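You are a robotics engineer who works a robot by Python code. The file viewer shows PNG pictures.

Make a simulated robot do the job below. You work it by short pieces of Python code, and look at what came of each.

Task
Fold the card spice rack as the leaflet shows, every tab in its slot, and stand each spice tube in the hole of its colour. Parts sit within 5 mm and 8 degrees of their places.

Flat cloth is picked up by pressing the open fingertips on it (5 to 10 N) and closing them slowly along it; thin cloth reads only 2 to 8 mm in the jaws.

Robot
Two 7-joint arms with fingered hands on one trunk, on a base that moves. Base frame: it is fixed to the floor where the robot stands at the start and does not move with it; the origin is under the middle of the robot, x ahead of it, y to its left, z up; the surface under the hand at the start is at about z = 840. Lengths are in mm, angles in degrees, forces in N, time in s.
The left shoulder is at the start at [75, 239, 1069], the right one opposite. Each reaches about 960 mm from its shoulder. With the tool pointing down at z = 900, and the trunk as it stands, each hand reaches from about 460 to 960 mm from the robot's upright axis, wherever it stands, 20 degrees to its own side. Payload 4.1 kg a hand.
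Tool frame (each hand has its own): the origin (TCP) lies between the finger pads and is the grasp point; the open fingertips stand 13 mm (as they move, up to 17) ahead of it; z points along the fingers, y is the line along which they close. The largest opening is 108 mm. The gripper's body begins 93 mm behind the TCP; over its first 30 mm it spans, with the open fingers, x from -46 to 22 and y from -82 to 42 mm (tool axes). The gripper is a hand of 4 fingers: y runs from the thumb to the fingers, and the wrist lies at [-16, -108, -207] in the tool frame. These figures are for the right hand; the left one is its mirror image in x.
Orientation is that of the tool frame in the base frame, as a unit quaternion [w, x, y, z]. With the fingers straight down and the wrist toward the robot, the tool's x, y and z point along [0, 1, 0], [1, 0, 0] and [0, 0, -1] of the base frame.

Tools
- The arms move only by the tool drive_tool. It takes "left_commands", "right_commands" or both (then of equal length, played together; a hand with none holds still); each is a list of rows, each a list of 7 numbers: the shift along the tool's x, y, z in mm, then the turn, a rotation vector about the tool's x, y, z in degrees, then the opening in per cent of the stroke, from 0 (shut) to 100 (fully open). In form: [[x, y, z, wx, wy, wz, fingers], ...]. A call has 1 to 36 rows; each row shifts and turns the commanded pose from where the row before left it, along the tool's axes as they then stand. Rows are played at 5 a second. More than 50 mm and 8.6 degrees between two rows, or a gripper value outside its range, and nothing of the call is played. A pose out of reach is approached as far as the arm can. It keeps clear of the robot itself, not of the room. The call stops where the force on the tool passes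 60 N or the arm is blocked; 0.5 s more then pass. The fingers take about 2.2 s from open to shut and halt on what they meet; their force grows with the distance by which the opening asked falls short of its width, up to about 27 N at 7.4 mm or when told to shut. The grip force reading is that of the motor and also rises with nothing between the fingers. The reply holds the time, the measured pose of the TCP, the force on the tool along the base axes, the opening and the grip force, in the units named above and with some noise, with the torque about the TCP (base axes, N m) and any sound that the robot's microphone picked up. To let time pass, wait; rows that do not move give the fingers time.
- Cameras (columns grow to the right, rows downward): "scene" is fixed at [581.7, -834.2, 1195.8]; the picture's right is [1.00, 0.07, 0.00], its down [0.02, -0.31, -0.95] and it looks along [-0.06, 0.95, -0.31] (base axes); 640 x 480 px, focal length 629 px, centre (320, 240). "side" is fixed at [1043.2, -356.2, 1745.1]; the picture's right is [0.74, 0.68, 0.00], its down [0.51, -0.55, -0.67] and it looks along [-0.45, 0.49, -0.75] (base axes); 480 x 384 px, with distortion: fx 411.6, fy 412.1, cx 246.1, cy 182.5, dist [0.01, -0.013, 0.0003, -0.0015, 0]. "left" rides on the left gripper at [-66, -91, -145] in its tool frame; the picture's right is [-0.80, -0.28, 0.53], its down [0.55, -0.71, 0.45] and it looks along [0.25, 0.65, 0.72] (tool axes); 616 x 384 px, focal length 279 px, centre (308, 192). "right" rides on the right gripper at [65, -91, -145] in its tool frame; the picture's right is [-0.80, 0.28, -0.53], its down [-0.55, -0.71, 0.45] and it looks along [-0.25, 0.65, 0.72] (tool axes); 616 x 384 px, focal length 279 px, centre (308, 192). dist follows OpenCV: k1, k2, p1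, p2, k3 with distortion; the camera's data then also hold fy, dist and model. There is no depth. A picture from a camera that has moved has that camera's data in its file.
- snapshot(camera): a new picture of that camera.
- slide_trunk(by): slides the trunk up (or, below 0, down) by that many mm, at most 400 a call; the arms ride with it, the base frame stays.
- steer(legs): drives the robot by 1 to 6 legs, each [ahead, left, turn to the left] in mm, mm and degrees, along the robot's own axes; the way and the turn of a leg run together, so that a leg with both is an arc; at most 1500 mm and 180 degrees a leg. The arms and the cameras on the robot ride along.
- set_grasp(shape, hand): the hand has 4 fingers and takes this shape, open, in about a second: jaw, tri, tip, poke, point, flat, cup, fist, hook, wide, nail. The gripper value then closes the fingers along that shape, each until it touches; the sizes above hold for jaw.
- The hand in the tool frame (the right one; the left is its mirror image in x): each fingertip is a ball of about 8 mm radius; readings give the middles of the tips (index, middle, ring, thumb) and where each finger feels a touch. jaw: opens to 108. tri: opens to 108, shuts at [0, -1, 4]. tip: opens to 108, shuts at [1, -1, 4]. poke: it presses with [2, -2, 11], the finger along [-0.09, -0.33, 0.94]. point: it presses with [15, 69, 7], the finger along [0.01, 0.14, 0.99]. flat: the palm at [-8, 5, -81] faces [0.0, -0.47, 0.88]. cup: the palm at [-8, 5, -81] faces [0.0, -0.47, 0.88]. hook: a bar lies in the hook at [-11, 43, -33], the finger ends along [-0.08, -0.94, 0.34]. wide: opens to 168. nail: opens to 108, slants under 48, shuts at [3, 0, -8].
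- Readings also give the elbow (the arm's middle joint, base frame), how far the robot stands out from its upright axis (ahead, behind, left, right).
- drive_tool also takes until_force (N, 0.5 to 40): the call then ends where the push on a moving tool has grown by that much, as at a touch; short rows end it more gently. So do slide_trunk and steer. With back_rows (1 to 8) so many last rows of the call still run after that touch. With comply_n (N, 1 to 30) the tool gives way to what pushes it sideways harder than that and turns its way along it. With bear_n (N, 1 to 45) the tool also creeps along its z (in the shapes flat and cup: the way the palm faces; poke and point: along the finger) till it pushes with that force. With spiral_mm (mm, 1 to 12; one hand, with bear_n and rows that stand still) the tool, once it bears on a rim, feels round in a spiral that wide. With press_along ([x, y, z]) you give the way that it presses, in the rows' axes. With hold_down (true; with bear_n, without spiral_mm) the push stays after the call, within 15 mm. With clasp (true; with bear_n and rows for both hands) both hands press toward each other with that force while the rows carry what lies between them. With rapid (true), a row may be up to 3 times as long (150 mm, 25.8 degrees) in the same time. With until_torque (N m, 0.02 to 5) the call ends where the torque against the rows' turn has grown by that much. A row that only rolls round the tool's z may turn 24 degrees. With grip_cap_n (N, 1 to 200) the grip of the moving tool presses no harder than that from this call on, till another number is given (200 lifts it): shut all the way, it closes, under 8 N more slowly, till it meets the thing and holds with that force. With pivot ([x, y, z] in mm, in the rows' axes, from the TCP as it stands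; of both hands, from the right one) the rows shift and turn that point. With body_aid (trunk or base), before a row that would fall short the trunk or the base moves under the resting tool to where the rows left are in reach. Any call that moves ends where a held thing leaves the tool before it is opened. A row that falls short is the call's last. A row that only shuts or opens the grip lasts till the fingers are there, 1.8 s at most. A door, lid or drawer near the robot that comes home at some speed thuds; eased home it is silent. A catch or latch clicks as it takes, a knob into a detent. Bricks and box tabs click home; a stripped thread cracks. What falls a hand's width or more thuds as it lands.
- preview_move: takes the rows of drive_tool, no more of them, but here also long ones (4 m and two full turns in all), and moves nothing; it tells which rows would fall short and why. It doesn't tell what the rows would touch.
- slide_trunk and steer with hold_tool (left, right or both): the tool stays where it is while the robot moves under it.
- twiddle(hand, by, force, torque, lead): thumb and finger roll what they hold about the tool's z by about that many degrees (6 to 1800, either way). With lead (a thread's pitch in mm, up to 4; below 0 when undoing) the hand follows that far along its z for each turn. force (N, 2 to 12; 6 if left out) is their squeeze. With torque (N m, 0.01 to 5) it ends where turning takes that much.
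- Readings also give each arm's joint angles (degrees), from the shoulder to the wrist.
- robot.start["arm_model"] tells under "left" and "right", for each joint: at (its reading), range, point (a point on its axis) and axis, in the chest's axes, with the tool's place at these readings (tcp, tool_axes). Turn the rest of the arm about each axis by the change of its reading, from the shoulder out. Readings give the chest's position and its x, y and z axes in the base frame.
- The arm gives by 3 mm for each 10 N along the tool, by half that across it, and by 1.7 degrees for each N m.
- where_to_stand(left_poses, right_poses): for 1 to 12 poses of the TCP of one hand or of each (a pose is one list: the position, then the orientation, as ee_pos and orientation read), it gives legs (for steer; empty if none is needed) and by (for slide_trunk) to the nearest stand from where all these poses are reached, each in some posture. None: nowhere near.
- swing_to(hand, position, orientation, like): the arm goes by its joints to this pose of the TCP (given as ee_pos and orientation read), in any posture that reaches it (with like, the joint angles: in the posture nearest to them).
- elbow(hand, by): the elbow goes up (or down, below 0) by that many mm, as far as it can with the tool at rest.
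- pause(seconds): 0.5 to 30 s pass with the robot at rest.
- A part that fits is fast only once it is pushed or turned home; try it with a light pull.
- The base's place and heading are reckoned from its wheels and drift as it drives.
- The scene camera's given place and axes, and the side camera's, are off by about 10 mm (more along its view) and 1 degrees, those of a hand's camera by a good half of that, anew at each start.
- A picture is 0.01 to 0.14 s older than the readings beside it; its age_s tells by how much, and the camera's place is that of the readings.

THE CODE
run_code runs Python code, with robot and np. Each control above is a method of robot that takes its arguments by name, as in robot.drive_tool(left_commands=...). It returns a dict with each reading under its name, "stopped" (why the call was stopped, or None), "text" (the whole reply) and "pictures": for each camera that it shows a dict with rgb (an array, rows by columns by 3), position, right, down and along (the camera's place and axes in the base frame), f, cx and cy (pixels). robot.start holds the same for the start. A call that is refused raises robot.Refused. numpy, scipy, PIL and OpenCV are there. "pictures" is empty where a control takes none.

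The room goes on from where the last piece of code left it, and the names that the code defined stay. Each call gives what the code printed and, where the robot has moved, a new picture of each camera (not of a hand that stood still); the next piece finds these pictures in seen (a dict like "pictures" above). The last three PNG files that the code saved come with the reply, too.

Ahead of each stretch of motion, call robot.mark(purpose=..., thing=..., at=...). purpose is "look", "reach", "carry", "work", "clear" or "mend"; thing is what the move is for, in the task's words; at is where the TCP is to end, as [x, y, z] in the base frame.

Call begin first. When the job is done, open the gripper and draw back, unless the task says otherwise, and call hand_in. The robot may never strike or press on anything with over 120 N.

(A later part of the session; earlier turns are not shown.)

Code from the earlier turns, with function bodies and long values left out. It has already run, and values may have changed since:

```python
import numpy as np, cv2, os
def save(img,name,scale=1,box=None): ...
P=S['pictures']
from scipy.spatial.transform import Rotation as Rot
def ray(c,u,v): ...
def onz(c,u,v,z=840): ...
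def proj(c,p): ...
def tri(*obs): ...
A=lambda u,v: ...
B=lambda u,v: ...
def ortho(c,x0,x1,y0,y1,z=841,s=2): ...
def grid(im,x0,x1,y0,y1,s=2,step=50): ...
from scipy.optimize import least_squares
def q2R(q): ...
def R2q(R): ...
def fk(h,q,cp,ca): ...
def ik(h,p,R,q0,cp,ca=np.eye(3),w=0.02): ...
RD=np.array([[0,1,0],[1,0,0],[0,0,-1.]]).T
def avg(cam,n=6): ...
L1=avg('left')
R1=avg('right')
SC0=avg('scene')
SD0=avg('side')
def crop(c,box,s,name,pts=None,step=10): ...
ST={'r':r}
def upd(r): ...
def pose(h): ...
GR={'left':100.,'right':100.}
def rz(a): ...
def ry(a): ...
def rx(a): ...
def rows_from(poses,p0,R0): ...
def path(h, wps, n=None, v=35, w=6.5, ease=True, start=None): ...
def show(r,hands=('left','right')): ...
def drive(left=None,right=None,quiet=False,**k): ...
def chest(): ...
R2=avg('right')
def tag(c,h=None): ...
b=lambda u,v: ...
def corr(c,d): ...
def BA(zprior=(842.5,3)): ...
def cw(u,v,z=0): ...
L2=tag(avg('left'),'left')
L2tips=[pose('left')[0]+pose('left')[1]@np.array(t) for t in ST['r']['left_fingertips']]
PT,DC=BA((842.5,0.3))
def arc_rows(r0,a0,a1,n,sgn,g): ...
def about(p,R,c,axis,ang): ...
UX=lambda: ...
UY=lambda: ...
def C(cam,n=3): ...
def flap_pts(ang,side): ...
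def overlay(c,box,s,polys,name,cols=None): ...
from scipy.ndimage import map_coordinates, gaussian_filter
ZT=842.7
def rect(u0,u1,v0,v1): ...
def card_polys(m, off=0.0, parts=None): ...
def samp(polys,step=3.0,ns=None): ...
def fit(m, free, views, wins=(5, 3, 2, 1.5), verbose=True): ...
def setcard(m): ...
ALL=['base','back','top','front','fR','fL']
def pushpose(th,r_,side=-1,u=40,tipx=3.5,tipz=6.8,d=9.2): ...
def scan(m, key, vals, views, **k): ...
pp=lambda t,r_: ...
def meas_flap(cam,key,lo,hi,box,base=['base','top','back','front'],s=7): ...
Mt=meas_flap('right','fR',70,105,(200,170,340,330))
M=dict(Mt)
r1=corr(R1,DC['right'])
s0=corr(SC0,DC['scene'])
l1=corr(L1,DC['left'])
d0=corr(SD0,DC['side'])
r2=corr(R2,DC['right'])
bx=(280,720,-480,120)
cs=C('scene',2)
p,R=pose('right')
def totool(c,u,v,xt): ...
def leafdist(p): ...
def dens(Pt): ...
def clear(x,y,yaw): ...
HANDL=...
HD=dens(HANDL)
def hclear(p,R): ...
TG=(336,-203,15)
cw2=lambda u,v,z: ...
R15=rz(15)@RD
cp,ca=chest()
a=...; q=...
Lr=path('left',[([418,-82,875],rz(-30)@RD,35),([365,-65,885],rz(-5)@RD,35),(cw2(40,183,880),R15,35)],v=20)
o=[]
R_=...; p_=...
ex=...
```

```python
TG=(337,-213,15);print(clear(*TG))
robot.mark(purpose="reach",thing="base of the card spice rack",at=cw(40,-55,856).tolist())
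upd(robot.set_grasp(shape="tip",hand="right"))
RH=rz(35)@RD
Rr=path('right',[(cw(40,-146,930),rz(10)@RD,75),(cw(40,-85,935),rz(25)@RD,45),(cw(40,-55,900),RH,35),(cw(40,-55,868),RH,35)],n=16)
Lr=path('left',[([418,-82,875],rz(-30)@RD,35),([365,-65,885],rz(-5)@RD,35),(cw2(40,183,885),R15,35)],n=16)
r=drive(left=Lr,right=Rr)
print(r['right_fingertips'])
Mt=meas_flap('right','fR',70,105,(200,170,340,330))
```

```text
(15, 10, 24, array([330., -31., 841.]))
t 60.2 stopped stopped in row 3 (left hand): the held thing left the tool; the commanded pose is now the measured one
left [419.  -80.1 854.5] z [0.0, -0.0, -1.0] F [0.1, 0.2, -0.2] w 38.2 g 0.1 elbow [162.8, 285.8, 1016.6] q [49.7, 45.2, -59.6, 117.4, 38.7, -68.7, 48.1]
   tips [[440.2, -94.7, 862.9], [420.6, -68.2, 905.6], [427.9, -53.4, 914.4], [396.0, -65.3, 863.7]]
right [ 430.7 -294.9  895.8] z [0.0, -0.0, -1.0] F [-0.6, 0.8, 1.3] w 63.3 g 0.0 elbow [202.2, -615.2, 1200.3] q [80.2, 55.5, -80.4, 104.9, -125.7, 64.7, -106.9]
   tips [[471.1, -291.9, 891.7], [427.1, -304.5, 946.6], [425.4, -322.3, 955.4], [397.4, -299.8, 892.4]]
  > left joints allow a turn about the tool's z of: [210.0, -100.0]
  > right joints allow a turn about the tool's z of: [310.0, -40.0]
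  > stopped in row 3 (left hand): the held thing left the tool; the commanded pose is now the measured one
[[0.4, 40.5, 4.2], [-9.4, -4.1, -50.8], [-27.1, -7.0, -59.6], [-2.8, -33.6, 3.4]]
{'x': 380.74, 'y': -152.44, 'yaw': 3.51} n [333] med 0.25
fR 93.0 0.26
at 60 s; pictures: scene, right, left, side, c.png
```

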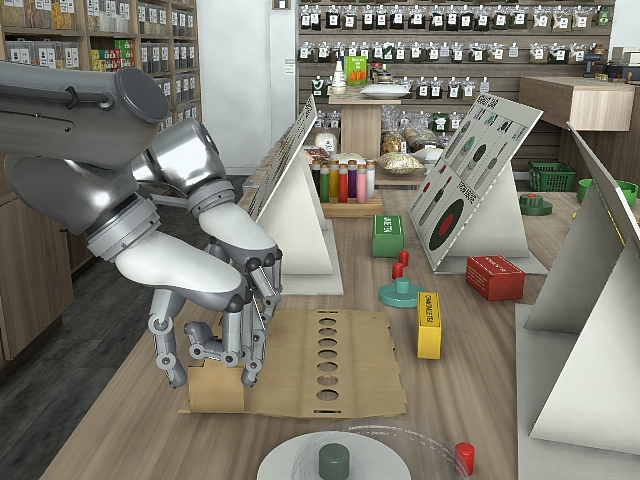

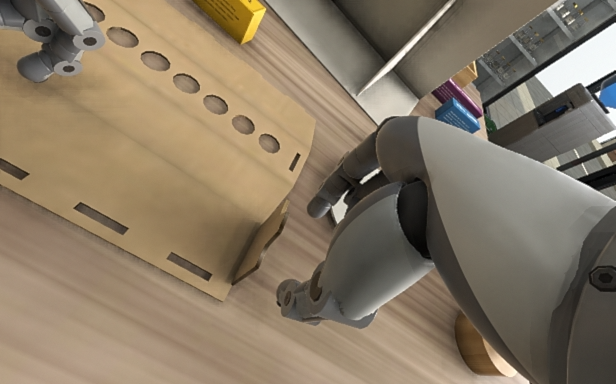

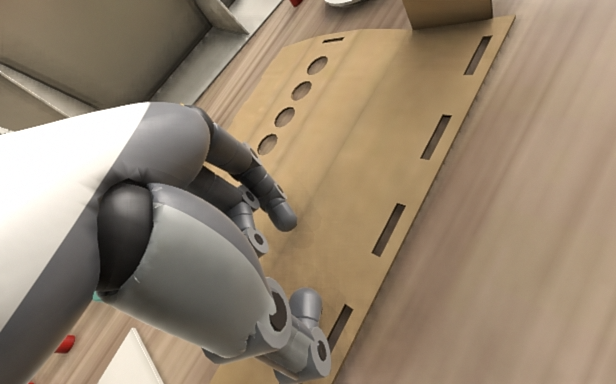

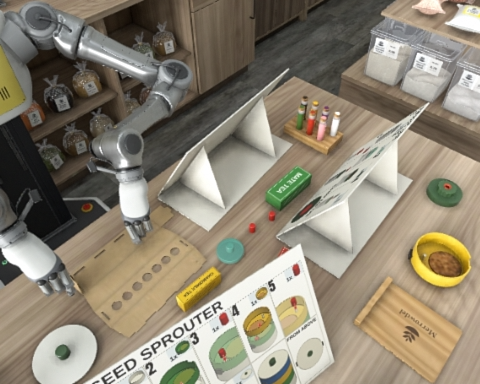

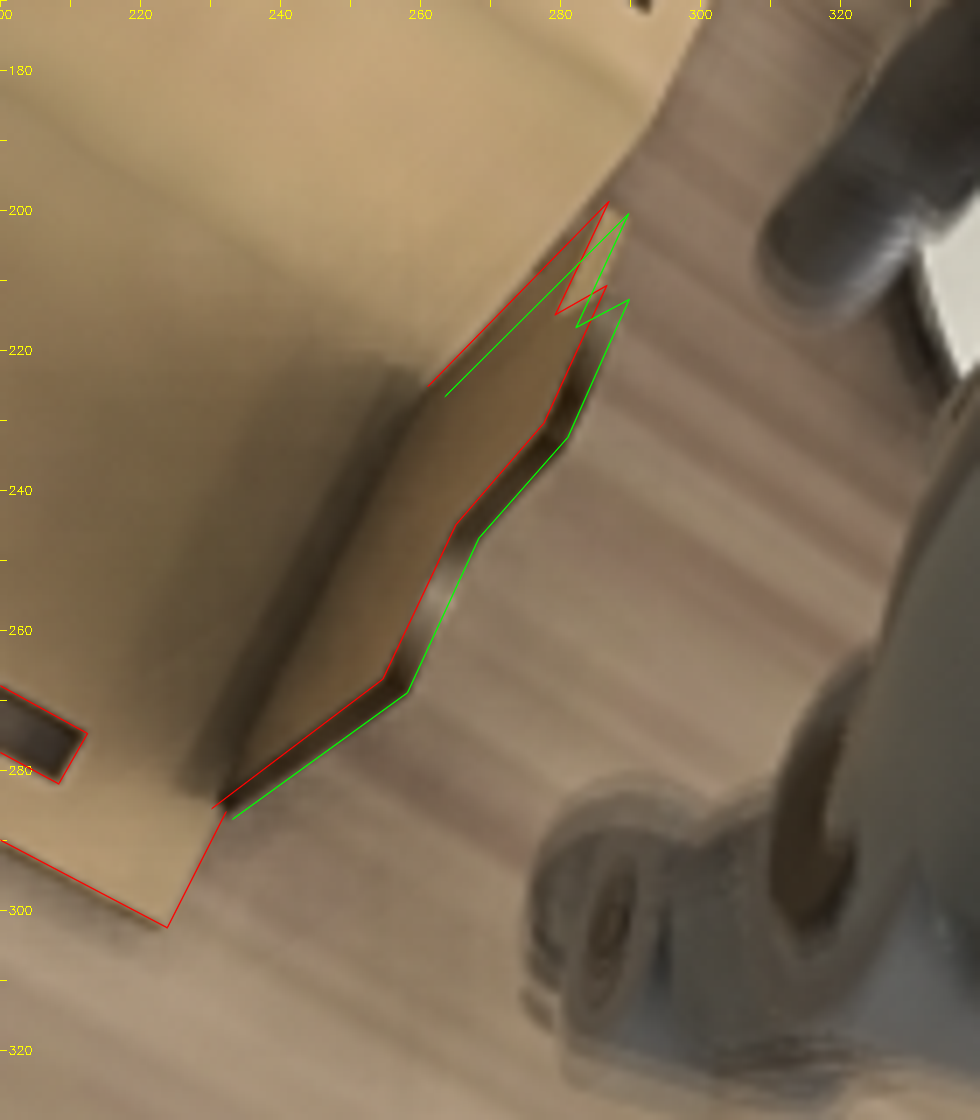

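```python
upd(robot.snapshot(camera='side'))
GR['right']=65
Rr=path('right',[(cw(40,-146,930),rz(10)@RD,60),(cw(40,-85,935),rz(25)@RD,45),(cw(40,-55,900),RH,35),(cw(40,-55,868),RH,35)],n=16)
Lr=path('left',[([415,-80,875],rz(-28)@RD,35),([365,-65,885],rz(-5)@RD,35),(cw2(40,183,885),R15,35)],n=16)
r=drive(left=Lr,right=Rr)
print(r['right_fingertips'])
```

```text
t 64.8 stopped None
left [326.6 -24.9 886.4] z [0.0, -0.01, -1.0] F [0.7, 0.0, 1.1] w 38.1 g 0.0 elbow [141.9, 272.7, 976.4] q [43.3, 41.2, -57.7, 136.1, 23.4, -112.6, 92.5]
   tips [[351.8, -19.7, 894.7], [319.3, -15.2, 937.5], [313.7, 0.3, 946.2], [300.0, -31.1, 895.7]]
right [ 423.7 -206.9  868.5] z [0.0, -0.0, -1.0] F [0.1, 0.5, -0.2] w 39.1 g 0.0 elbow [224.3, -577.0, 1172.6] q [78.3, 47.9, -81.5, 96.5, -116.2, 47.1, -139.5]
   tips [[444.2, -191.5, 864.4], [425.7, -216.9, 919.3], [433.0, -233.6, 927.5], [403.1, -224.7, 865.8]]
  > left joints allow a turn about the tool's z of: [280.0, -50.0]
  > right joints allow a turn about the tool's z of: [330.0, -10.0]
[[0.8, 25.6, 4.1], [-9.4, -4.1, -50.8], [-27.3, -7.8, -59.0], [-2.7, -27.1, 2.7]]
at 65 s; pictures: scene, right, left, side
```

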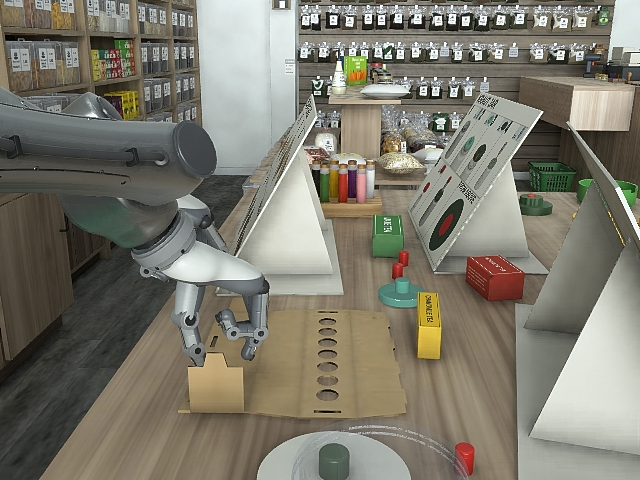

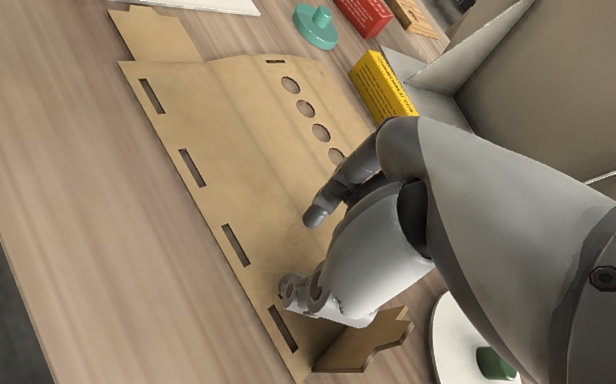

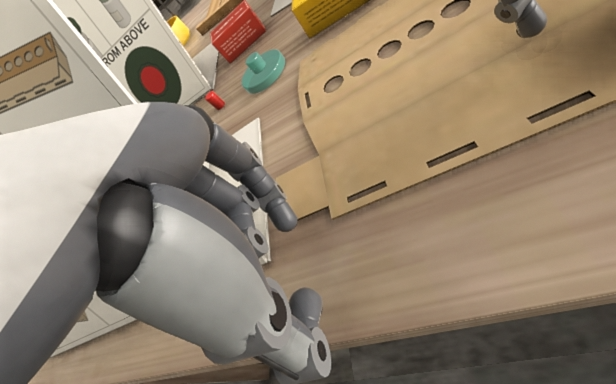

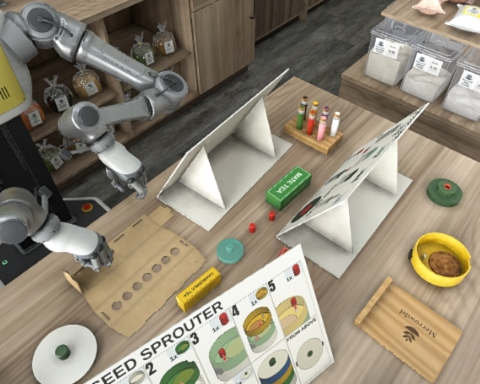

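```python
L3=C('left',3)
r=drive(right=[[0,0,4,0,0,0,35]]*2+[[0,0,2,0,0,0,35]]*6,until_force=2.5,quiet=True);print(r['right_ee_pos'],r['stopped'])
p0,R0=pose('right');o0=np.array([M['x'],M['y'],0]);loc=rz(-M['yaw'])@(p0-o0)
poses=[]
for t in np.linspace(0,1,13)[1:]:
    t=0.5*t+0.5*(3*t*t-2*t**3);s=t**1.6;yw=M['yaw']+(TG[2]-M['yaw'])*t
    poses.append((np.array([M['x']+(TG[0]-M['x'])*t,M['y']+(TG[1]-M['y'])*s,0])+rz(yw)@loc,rz(yw-M['yaw'])@R0,35))
Rr=[[0]*6+[35]]*2+rows_from(poses,p0,R0)+[[0]*6+[35]]
print(robot.preview_move(right_commands=Rr)['text'])
robot.mark(purpose="carry",thing="card spice rack, away from the leaflet",at=poses[-1][0].tolist())
r=drive(right=Rr,bear_n=4)
cs,cr,cl=C('scene'),C('right'),C('left')
Mt=fit(dict(M,x=TG[0],y=TG[1],yaw=TG[2]),['x','y','yaw'],[(cs,ALL,0),(cr,ALL,0),(cl,ALL,0)],wins=(10,7,5,3,2))
overlay(cs,(100,280,420,480),4,card_polys(Mt,0,ALL),'a.png',[(255,0,0)]);overlay(cl,(200,0,616,384),3,card_polys(Mt,0,ALL),'b.png',[(255,0,0)]);
```

```text
[424.3, -204.6, 856.5] stopped in row 6 (right hand): the force on the tool changed by as much as was asked; the commanded pose now lies on the row's line, as far along as the tool got
every row is in reach
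right fingertips at the last pose, as now bent (base frame): [[406.0, -237.0, 852.0], [392.0, -266.0, 907.0], [402.0, -281.0, 915.0], [371.0, -278.0, 853.0]]
t 69.9 stopped None
right [ 389.3 -254.9  856.3] z [0.0, 0.01, -1.0] F [0.5, 0.8, 4.4] w 37.0 g 0.0 elbow [189.7, -632.4, 1174.4] q [74.9, 56.7, -84.1, 101.2, -107.0, 37.5, -158.8]
   tips [[406.4, -235.8, 852.3], [393.2, -264.6, 907.1], [403.0, -279.1, 914.5], [372.1, -275.6, 852.6]]
  > right_touch: [-, -, -, [0.9, -31.0, 12.8]]
  > right joints allow a turn about the tool's z of: [350.0, 0.0]
{'x': 341.19, 'y': -230.07, 'yaw': 20.26} n [165, 101, 41] med 0.77
at 70 s; pictures: scene, right, side, a.png, b.png
```

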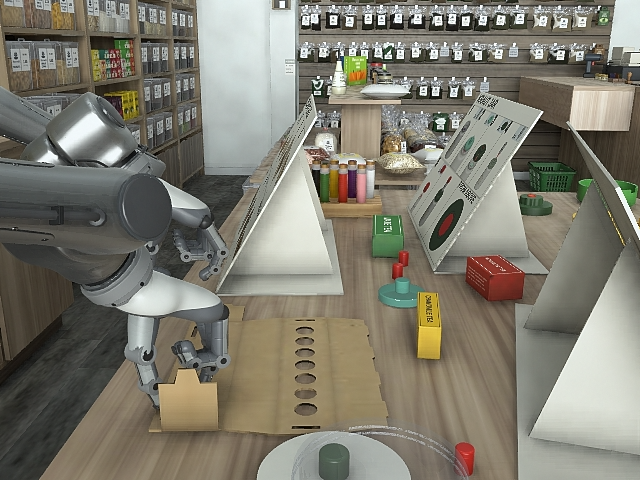

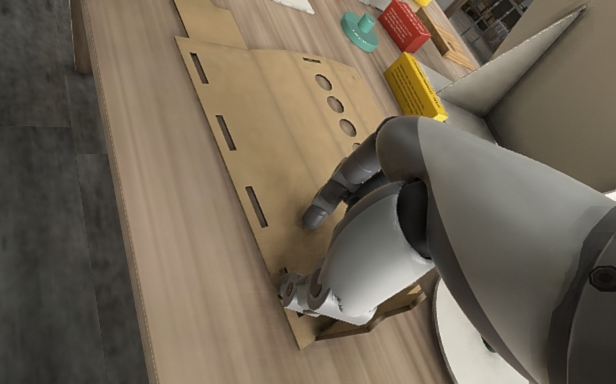

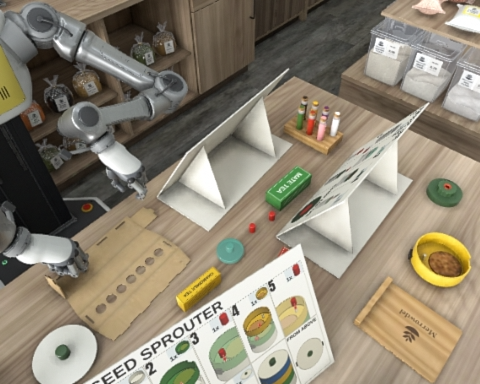

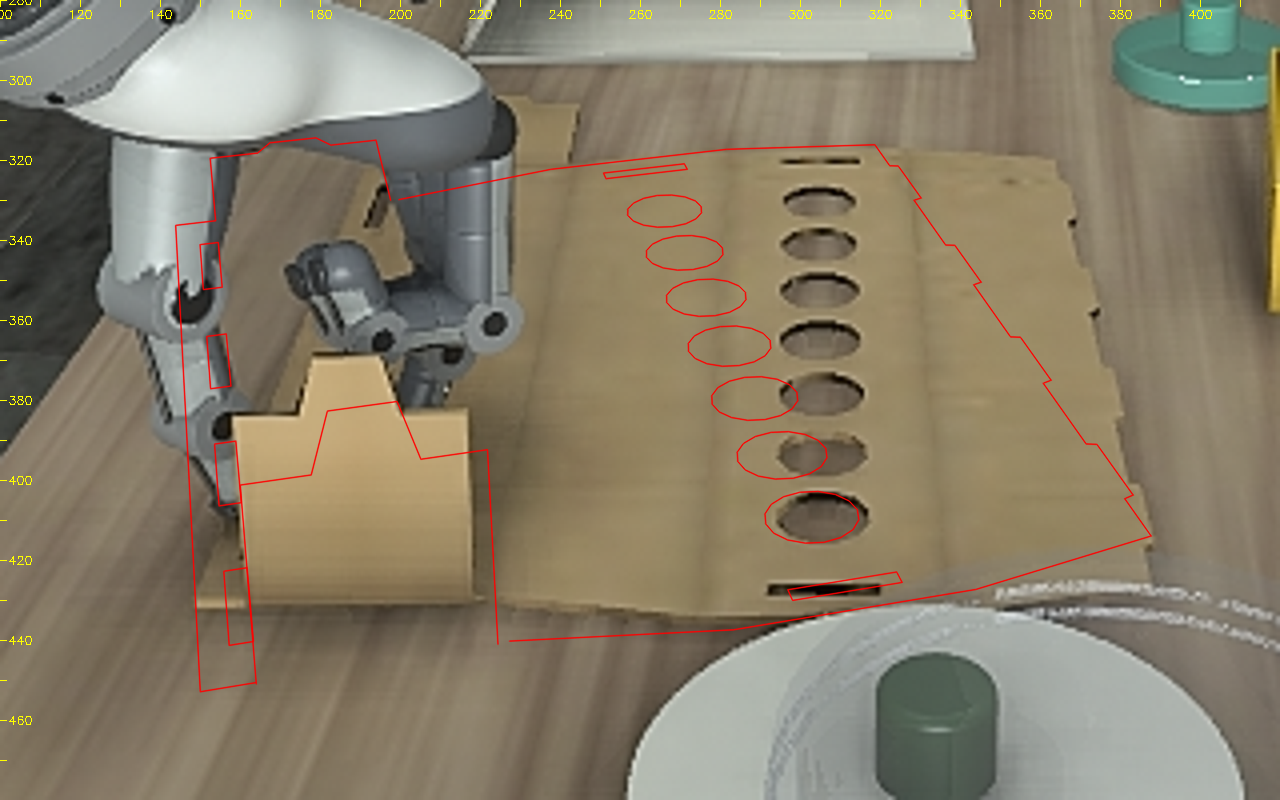

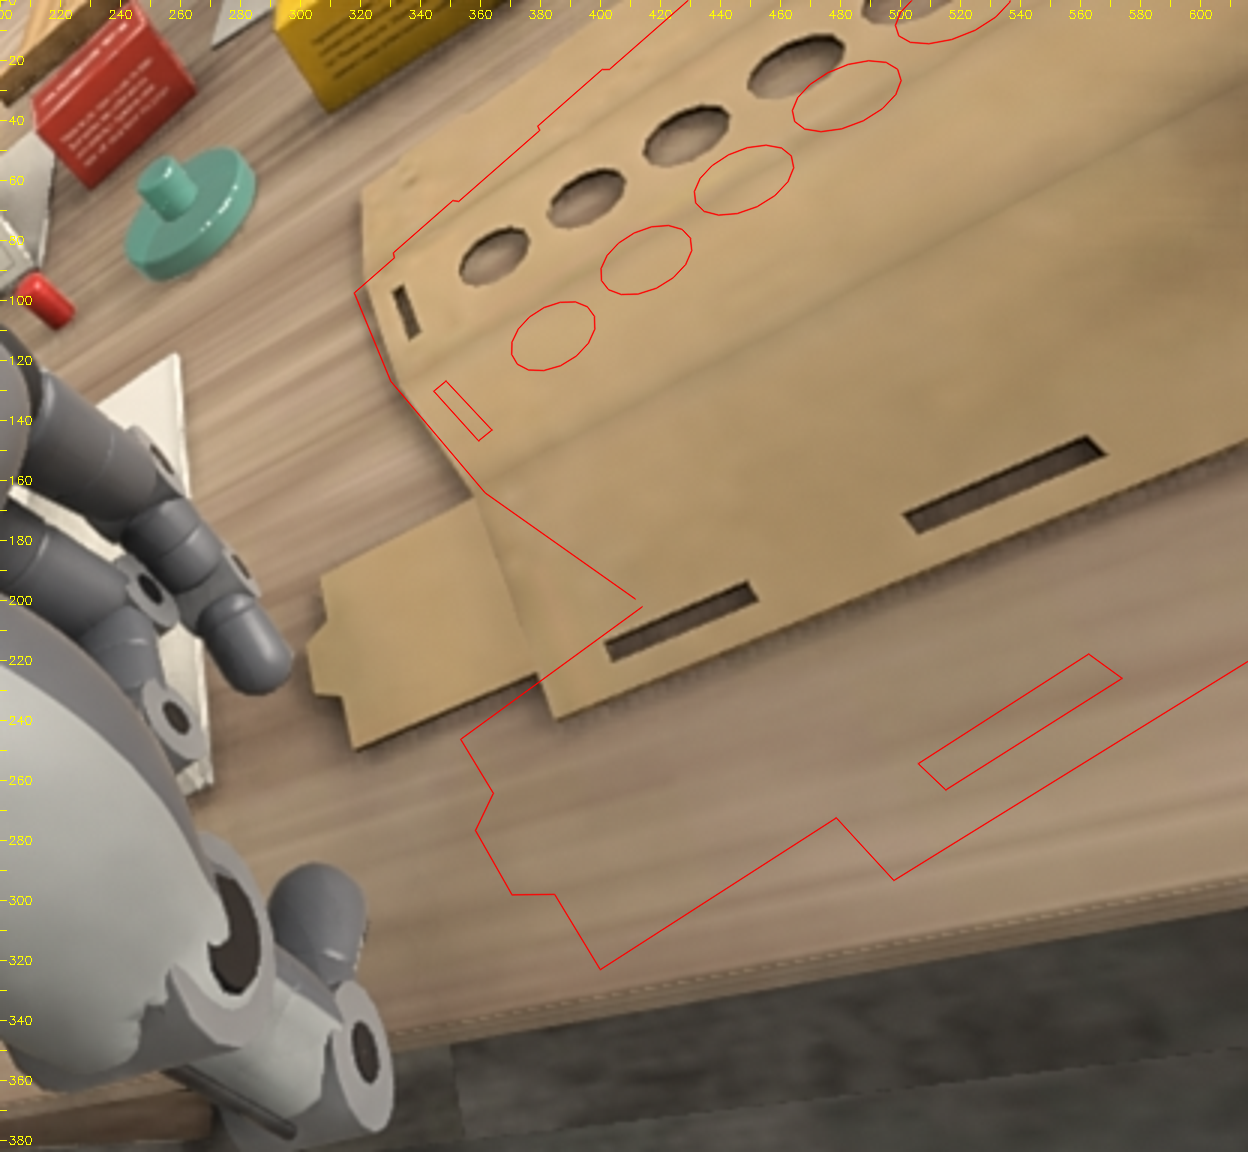

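```python
def init_from(c,pairs,m=None):
    m=dict(m or M);A_=np.array([k for k,_ in pairs],float);B_=np.array([onz(c,*uv,ZT)[:2] for _,uv in pairs])
    a=A_-A_.mean(0);b_=B_-B_.mean(0);ang=np.degrees(np.arctan2((a[:,0]*b_[:,1]-a[:,1]*b_[:,0]).sum(),(a*b_).sum()))
    o=B_.mean(0)-rz(ang)[:2,:2]@A_.mean(0);m.update(x=o[0],y=o[1],yaw=ang);return m
Mt=init_from(cs,[((151,93),(304.7,330.3)),((151,-93),(305.5,409.3)),((0,-124.7),(149,428.7))])
Mt=fit(Mt,['x','y','yaw'],[(cs,ALL,0),(cr,ALL,0),(cl,ALL,0)])
for c in (cs,cr,cl): fit(Mt,['x','y','yaw'],[(c,ALL,0)])
M=Mt;setcard(M);print(clear(M['x'],M['y'],M['yaw']))
overlay(cs,(100,280,420,480),4,card_polys(Mt,0,ALL),'a.png',[(255,0,0)]);overlay(cl,(200,0,616,384),3,card_polys(Mt,0,ALL),'b.png',[(255,0,0)]);
```

```text
{'x': 357.93, 'y': -189.4, 'yaw': 5.96} n [451, 357, 135] med 0.64
{'x': 358.58, 'y': -187.95, 'yaw': 5.69} n [442] med 0.24
{'x': 357.42, 'y': -190.96, 'yaw': 5.81} n [371] med 0.25
{'x': 354.21, 'y': -189.43, 'yaw': 5.73} n [299] med 0.27
(8, 51, 1, array([379.,  -8., 841.]))
at 70 s; pictures: a.png, b.png
```

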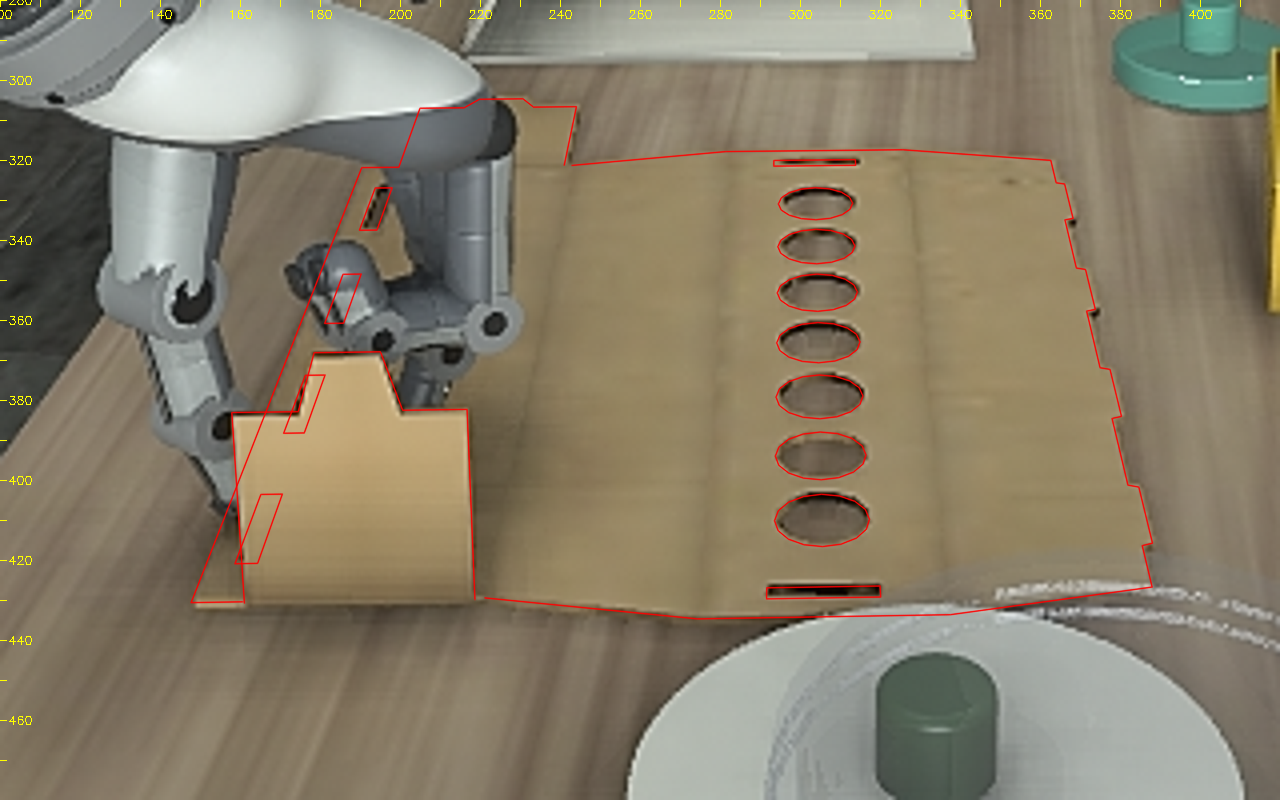

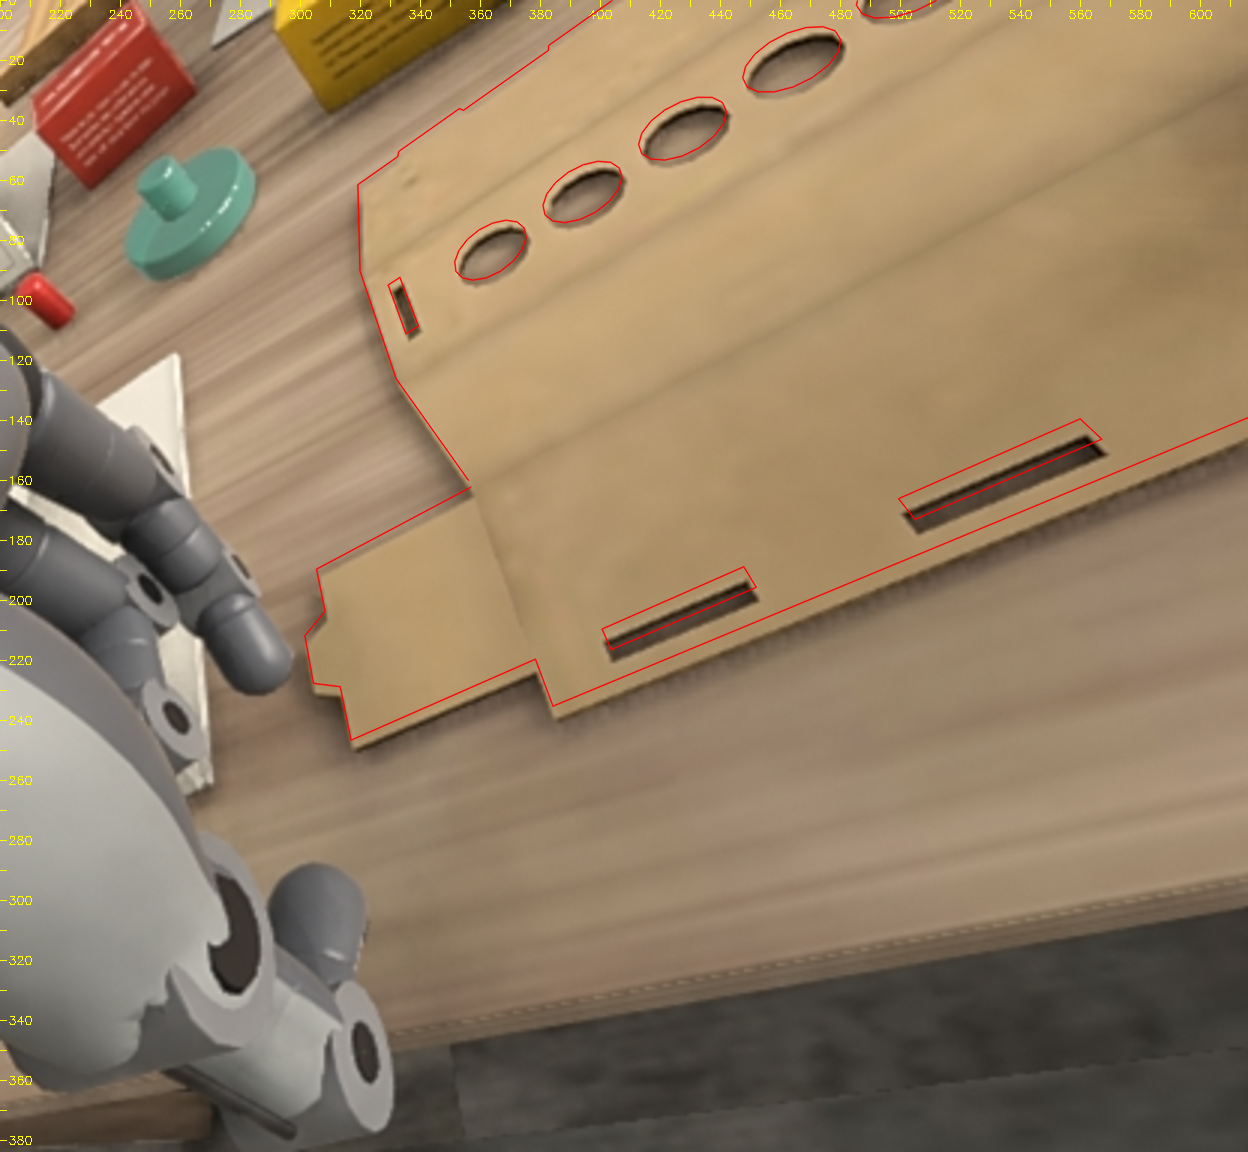

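```python
V2={'cs':cs,'cr':cr,'cl':cl}
robot.mark(purpose="mend",thing="base of the card spice rack",at=cw(42,-70,856).tolist())
RH=pose('right')[1]
RP=rz(10)@ry(5)@RD
tipL=np.array([-1.5,25.5,-8.5])
pL=lambda p,z:np.array([p[0],p[1],z])-RP@tipL
ix=cw(79,143)
print(hclear(pL(ix,849),RP),pL(ix,849))
Rr=path('right',[(cw(28,-68,863),RH,30),(cw(42,-70,863),RH,12),(cw(42,-70,861),RH,12)],n=9)
Lr=path('left',[(pL(ix,875),RP,35),(pL(ix,857),RP,35)],n=9)
r=drive(left=Lr,right=Rr)
r=drive(right=[[0,0,1.5,0,0,0,12]]*6,until_force=2.5,quiet=True);print(r['right_ee_pos'],r['stopped'])
r=drive(right=[[0,0,0,0,0,0,12]]*3,bear_n=10,hold_down=True)
cl=C('left');overlay(cl,(220,120,460,384),4,card_polys(M,0,ALL),'b.png',[(255,0,0)]);
```

```text
25 [395.7 -42.  842.8]
t 72.2 stopped None
left [395.4 -44.8 850.9] z [-0.09, -0.01, -1.0] F [-0.4, 0.4, 0.2] w 38.1 g 0.0 elbow [161.6, 255.2, 982.5] q [46.6, 38.7, -57.2, 119.8, 28.9, -99.6, 83.3]
   tips [[421.6, -41.8, 856.9], [393.4, -34.4, 902.3], [389.9, -18.4, 911.3], [369.3, -48.7, 862.5]]
right [ 407.1 -256.8  860.5] z [0.0, 0.01, -1.0] F [-0.7, -0.4, 0.1] w 14.0 g 0.1 elbow [197.4, -625.5, 1174.0] q [75.2, 55.7, -83.9, 97.5, -103.3, 37.2, -163.2]
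   tips [[413.9, -247.6, 857.2], [410.9, -265.6, 914.0], [421.1, -281.3, 921.1], [399.5, -266.1, 858.7]]
  > left joints allow a turn about the tool's z of: [250.0, -80.0]
  > right joints allow a turn about the tool's z of: [350.0, 0.0]
[407.7, -255.7, 856.6] stopped in row 4 (right hand): the force on the tool changed by as much as was asked; the commanded pose now lies on the row's line, as far along as the tool got
t 74.6 stopped None
right [ 405.7 -255.3  856.5] z [0.0, 0.0, -1.0] F [0.2, -1.8, 8.6] w 14.9 g 7.0 elbow [198.4, -624.4, 1170.3] q [74.8, 55.4, -84.0, 97.2, -103.5, 37.1, -163.4]
   tips [[409.5, -248.5, 854.0], [409.3, -264.5, 911.2], [420.0, -280.1, 917.4], [397.4, -263.0, 854.5]]
  > left_mean force: [-0.02, -0.11, -0.13]
  > right_mean force: [0.0, -1.83, 8.09]
  > right_still pressing with: 10
  > right_touch: [-, -, -, [4.0, -14.1, 11.7]]
  > right joints allow a turn about the tool's z of: [90.0, 0.0]
at 75 s; pictures: scene, right, left, side, b.png
```

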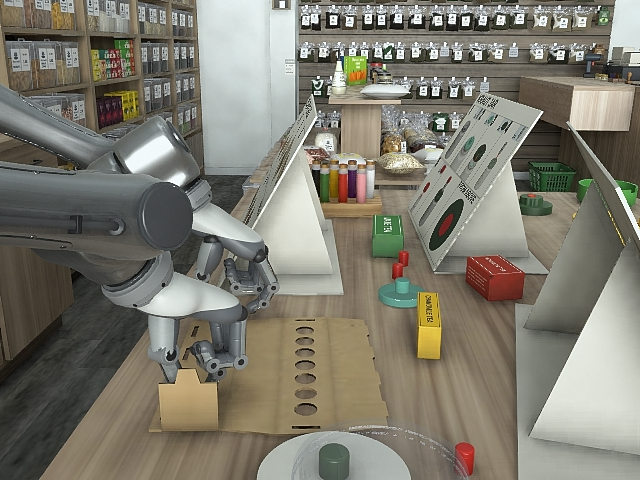

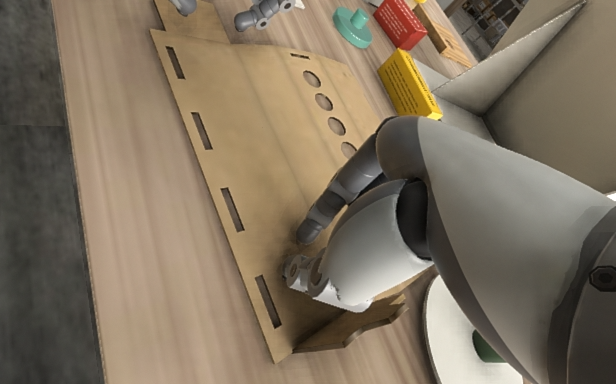

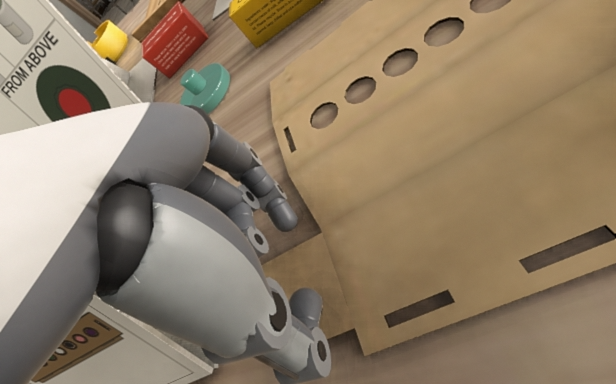

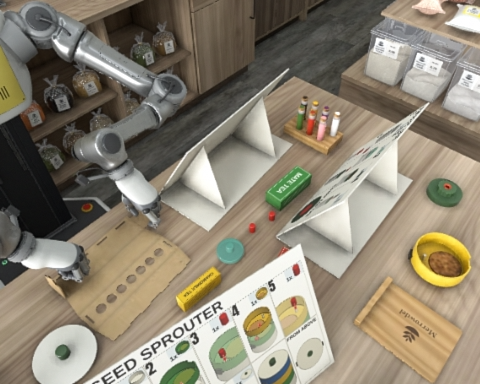

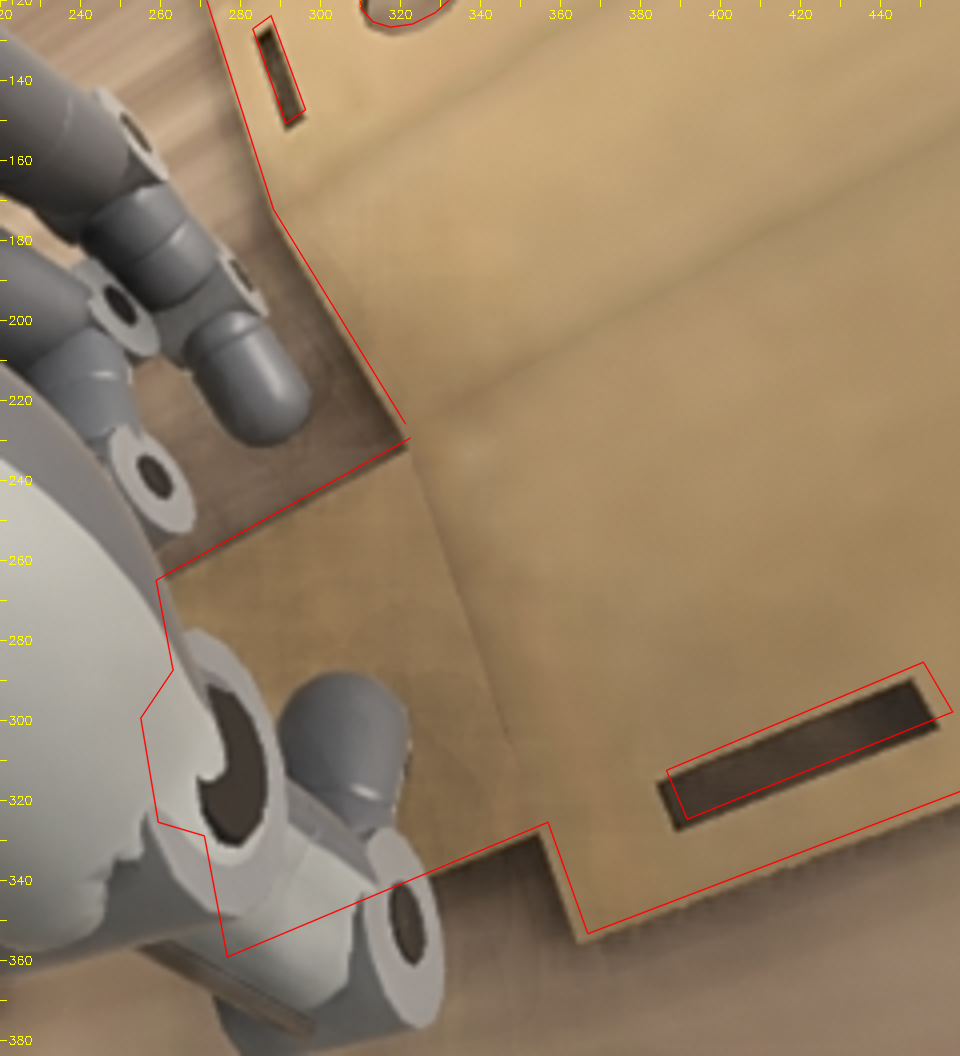

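```python
V3={'cl':cl,'cr':C('right'),'cs':C('scene')}
r=drive(left=[[0,0,2.5,0,0,0,35]]*2+[[0,0,1.2,0,0,0,35]]*6,until_force=1.5)
p0,R0=pose('left');PV=np.array([393.1,-262.8,840])
ixp=p0+R0@np.array(r['left_fingertips'][0])
poses=[]
for t in np.linspace(0,1,11)[1:]:
    t=0.5*t+0.5*(3*t*t-2*t**3);Q=rz(13.6*t);Rk=rz(7*t)@R0
    poses.append((PV+Q@(ixp-PV)-Rk@np.array(r['left_fingertips'][0]),Rk,35))
print([hclear(p_,R_) for p_,R_,_ in poses])
robot.mark(purpose="carry",thing="card spice rack, away from the leaflet",at=poses[-1][0].tolist())
r=drive(left=rows_from(poses,p0,R0))
cs,cr,cl=C('scene'),C('right'),C('left')
save(cs['rgb'],'a.png',4,(100,280,420,480))
```

```text
t 76.4 stopped stopped in row 7 (left hand): the force on the tool changed by as much as was asked; the commanded pose now lies on the row's line, as far along as the tool got
left [393.9 -42.8 843.3] z [-0.09, -0.01, -1.0] F [0.4, -0.1, -0.1] w 38.1 g 0.0 elbow [155.7, 253.8, 975.9] q [45.9, 38.6, -57.6, 119.5, 28.0, -98.9, 83.2]
   tips [[420.1, -39.8, 849.3], [391.9, -32.4, 894.7], [388.4, -16.4, 903.7], [367.8, -46.7, 854.9]]
  > right_still pressing with: 10
  > right_touch: [[2.8, 18.8, 13.7], -, -, [3.9, -23.2, 14.5]]
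  > left joints allow a turn about the tool's z of: [250.0, -80.0]
  > stopped in row 7 (left hand): the force on the tool changed by as much as was asked; the commanded pose now lies on the row's line, as far along as the tool got
[25, 24, 23, 21, 20, 21, 23, 25, 27, 28]
t 78.9 stopped None
left [342.1 -45.8 843.9] z [-0.08, -0.02, -1.0] F [1.9, -0.2, 2.0] w 38.4 g 0.0 elbow [143.8, 248.6, 955.5] q [42.3, 36.5, -58.5, 127.2, 24.0, -109.9, 92.3]
   tips [[367.7, -39.5, 850.1], [338.5, -35.7, 895.3], [333.0, -20.3, 904.3], [316.6, -52.9, 855.4]]
  > left_touch: [[-0.3, 22.8, -1.1], -, -, -]
  > right_still pressing with: 10
  > right_touch: [[3.9, 15.4, 12.7], -, -, [4.6, -17.9, 12.8]]
  > left joints allow a turn about the tool's z of: [270.0, -60.0]
at 79 s; pictures: scene, left, side, a.png
```

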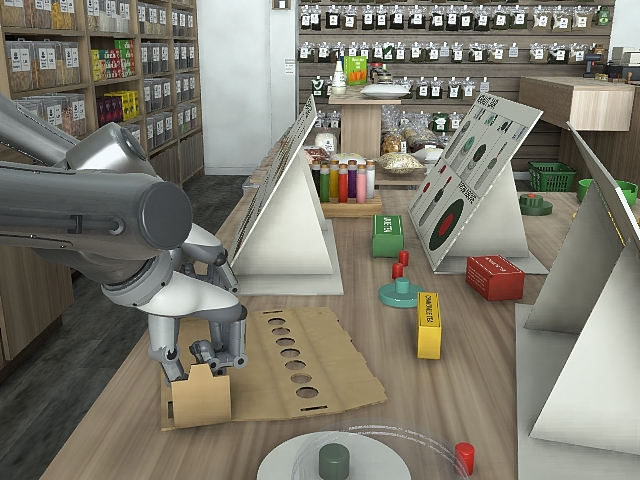

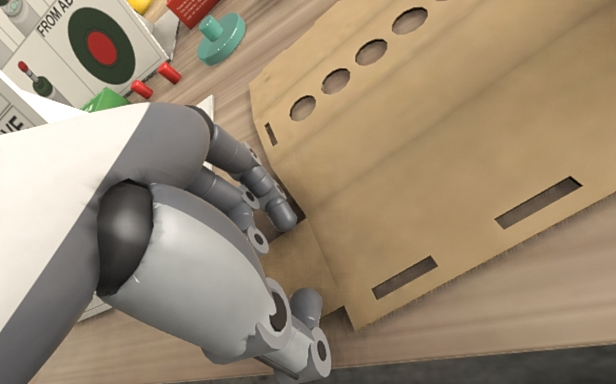

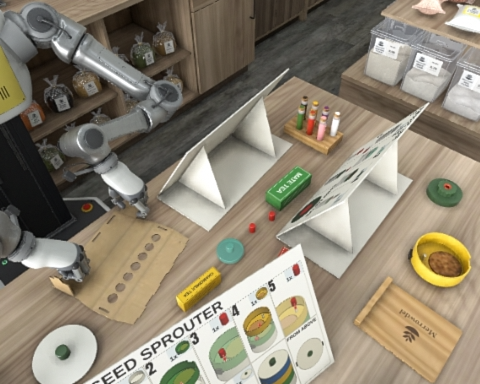

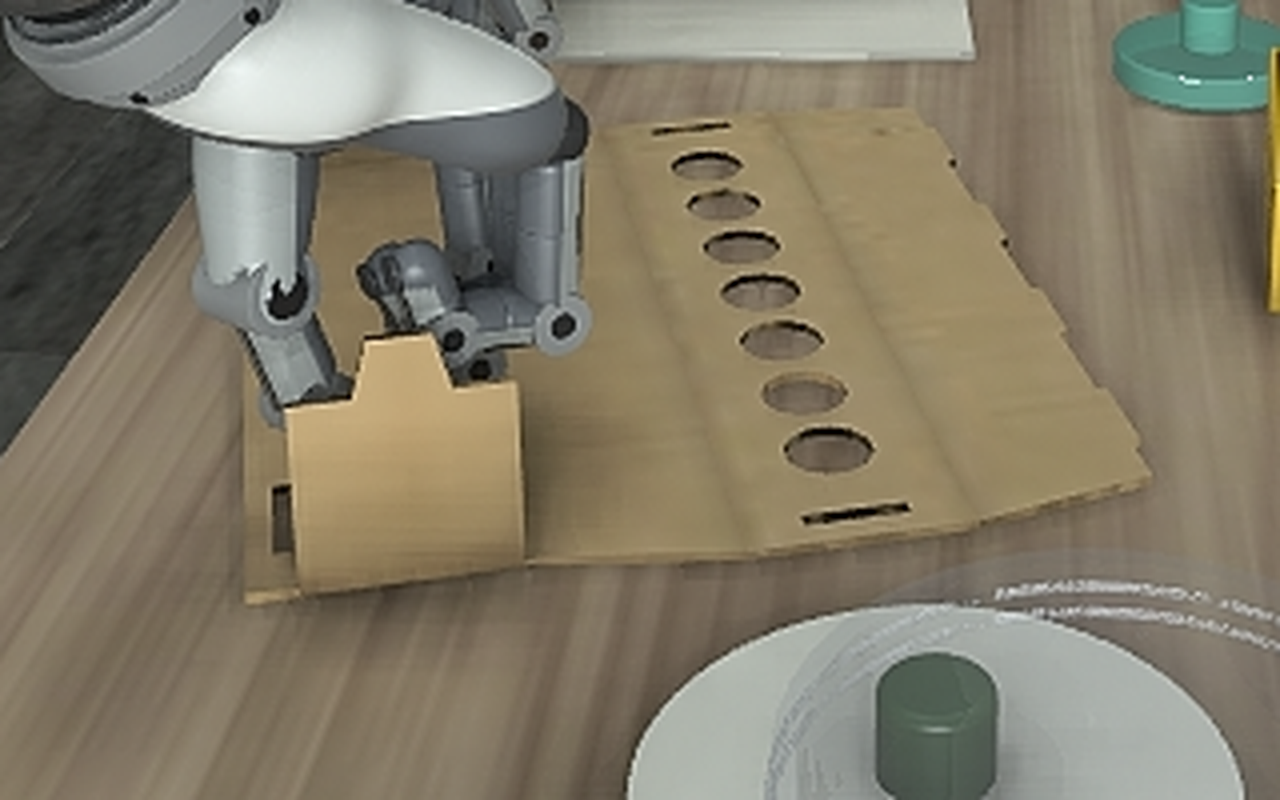

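```python
M3=init_from(cs,[((151,93),(276.5,321.3)),((151,-93),(307,392.3)),((0,-124.7),(161.3,428))])
M3=fit(M3,['x','y','yaw'],[(cs,ALL,0),(cr,ALL,0),(cl,ALL,0)])
for c in (cs,cr,cl): fit(M3,['x','y','yaw'],[(c,ALL,0)])
FL=['base','top','back','front']
def edge_data(c,polys,win):
    im=gaussian_filter(c['rgb'].astype(float),(0.6,0.6,0))
    Pp,T,nn=samp(polys);uv=proj(c,Pp);t=proj(c,Pp+T*1e-3)-uv;t/=np.linalg.norm(t,axis=1)[:,None]+1e-12;n=np.c_[-t[:,1],t[:,0]]
    ss=np.arange(-win-.5,win+.51,.25);q=uv[:,None]+ss[None,:,None]*n[:,None]
    pr=np.stack([map_coordinates(im[...,k],[q[...,1]-.5,q[...,0]-.5],order=1,mode='nearest') for k in range(3)],-1)
    g=np.linalg.norm(pr[:,4:]-pr[:,:-4],axis=2);j=g.argmax(1);gm=g.max(1);H_,W_=im.shape[:2]
    tan=((pr[...,0]-pr[...,2])/(pr.sum(-1)+30)).max(1)>0.08
    ok=(gm>6)&(j>0)&(j<g.shape[1]-1)&(uv[:,0]>3)&(uv[:,0]<W_-3)&(uv[:,1]>3)&(uv[:,1]<H_-3)&tan&((Pp-c['position'])@c['along']>20)
    return uv+ss[2:-2][j][:,None]*n,n,ok,nn
STATES=[dict(M,x=381.6,y=-155.3,yaw=2.8,fR=0.),dict(M,x=380.9,y=-152.5,yaw=3.45),dict(M),dict(M3)]
VIEWS=[(s0,'scene',0),(r1,'right',0),(r2,'right',0),(corr(L2,DC['left']),'left',0),(L3,'left',1),(V2['cs'],'scene',2),(V2['cr'],'right',2),(V2['cl'],'left',2),(V3['cl'],'left',2),(V3['cr'],'right',2),(cs,'scene',3),(cr,'right',3),(cl,'left',3)]
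ANCH=[(2,[459.4,-323.7,897.7],(322.5,211)),(2,[405.5,-328.7,899.5],(298.5,282)),(3,L2tips[0],(285.3,220.8)),(3,L2tips[3],(306,305.8)),(8,[421.6,-41.8,856.9],(286,220)),(8,[369.3,-48.7,862.5],(305.8,304.5))]
cn=['scene','right','left'];nv=len(VIEWS)
x=np.r_[np.zeros(18),np.zeros(6*nv),np.ravel([[s['x'],s['y'],s['yaw']] for s in STATES])]
def vcam(x,i):
    c,t,_=VIEWS[i];k=cn.index(t);c=corr(c,x[6*k:6*k+6]);return c if t=='scene' else corr(c,x[18+6*i:24+6*i])
def vst(x,j): return dict(STATES[j],x=x[18+6*nv+3*j],y=x[19+6*nv+3*j],yaw=x[20+6*nv+3*j])
for win in(5,3,2,1.5):
    data=[edge_data(vcam(x,i),card_polys(vst(x,v[2]),0,ALL),win) for i,v in enumerate(VIEWS)]
    def f(x):
        res=[];pts=[samp(card_polys(vst(x,j),0,ALL),ns=data[0][3])[0] if True else 0 for j in range(4)]
        for i,v in enumerate(VIEWS):
            tg,n,ok,nn=data[i];e=((proj(vcam(x,i),pts[v[2]])-tg)*n).sum(1)[ok];res.append(np.sign(e)*np.sqrt(np.log1p((e/.7)**2))*.35)
        for i,p_,uv in ANCH: res.append((proj(vcam(x,i),p_)[0]-uv)/1.5)
        res.append(x[:18]/np.array([6,6,12,.6,.6,.6]*3));res.append(x[18:18+6*nv]/np.array([.7,.7,.7,.15,.15,.15]*nv))
        return np.concatenate(res)
    ns0=data[0][3]
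    data=[d if d[3]==ns0 else None for d in data]
    if any(d is None for d in data): print('count mismatch',[d is None for d in data]);break
    x=least_squares(f,x,max_nfev=6).x
for k,t in enumerate(cn): print(t,np.round(x[6*k:6*k+6],2).tolist())
print(np.round(x[18:18+6*nv].reshape(-1,6),2).tolist());print(np.round(x[18+6*nv:].reshape(-1,3),2).tolist())
for i,p_,uv in ANCH: print(proj(vcam(x,i),p_)[0]-uv)
```

```text
{'x': 342.54, 'y': -192.55, 'yaw': 18.07} n [209, 383, 265] med 0.27
{'x': 344.54, 'y': -190.65, 'yaw': 17.84} n [397] med 0.23
{'x': 342.7, 'y': -192.57, 'yaw': 17.97} n [387] med 0.25
{'x': 342.1, 'y': -192.25, 'yaw': 17.91} n [270] med 0.24
count mismatch [False, False, False, False, True, True, True, True, True, True, True, True, True]
scene [0.0, 0.0, 0.0, 0.0, 0.0, 0.0]
right [0.0, 0.0, 0.0, 0.0, 0.0, 0.0]
left [0.0, 0.0, 0.0, 0.0, 0.0, 0.0]
[[0.0, 0.0, 0.0, 0.0, 0.0, 0.0], [0.0, 0.0, 0.0, 0.0, 0.0, 0.0], [0.0, 0.0, 0.0, 0.0, 0.0, 0.0], [0.0, 0.0, 0.0, 0.0, 0.0, 0.0], [0.0, 0.0, 0.0, 0.0, 0.0, 0.0], [0.0, 0.0, 0.0, 0.0, 0.0, 0.0], [0.0, 0.0, 0.0, 0.0, 0.0, 0.0], [0.0, 0.0, 0.0, 0.0, 0.0, 0.0], [0.0, 0.0, 0.0, 0.0, 0.0, 0.0], [0.0, 0.0, 0.0, 0.0, 0.0, 0.0], [0.0, 0.0, 0.0, 0.0, 0.0, 0.0], [0.0, 0.0, 0.0, 0.0, 0.0, 0.0], [0.0, 0.0, 0.0, 0.0, 0.0, 0.0]]
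[[381.6, -155.3, 2.8], [380.9, -152.5, 3.45], [357.93, -189.4, 5.96], [342.54, -192.55, 18.07]]
[-1.  -1.5]
[ 3.5 -0.2]
[-0.2  1.9]
[ 0.8 -1.6]
[-1.9 -1.4]
[-1.  1.]
at 79 s; pictures: none, as the robot has not moved
```

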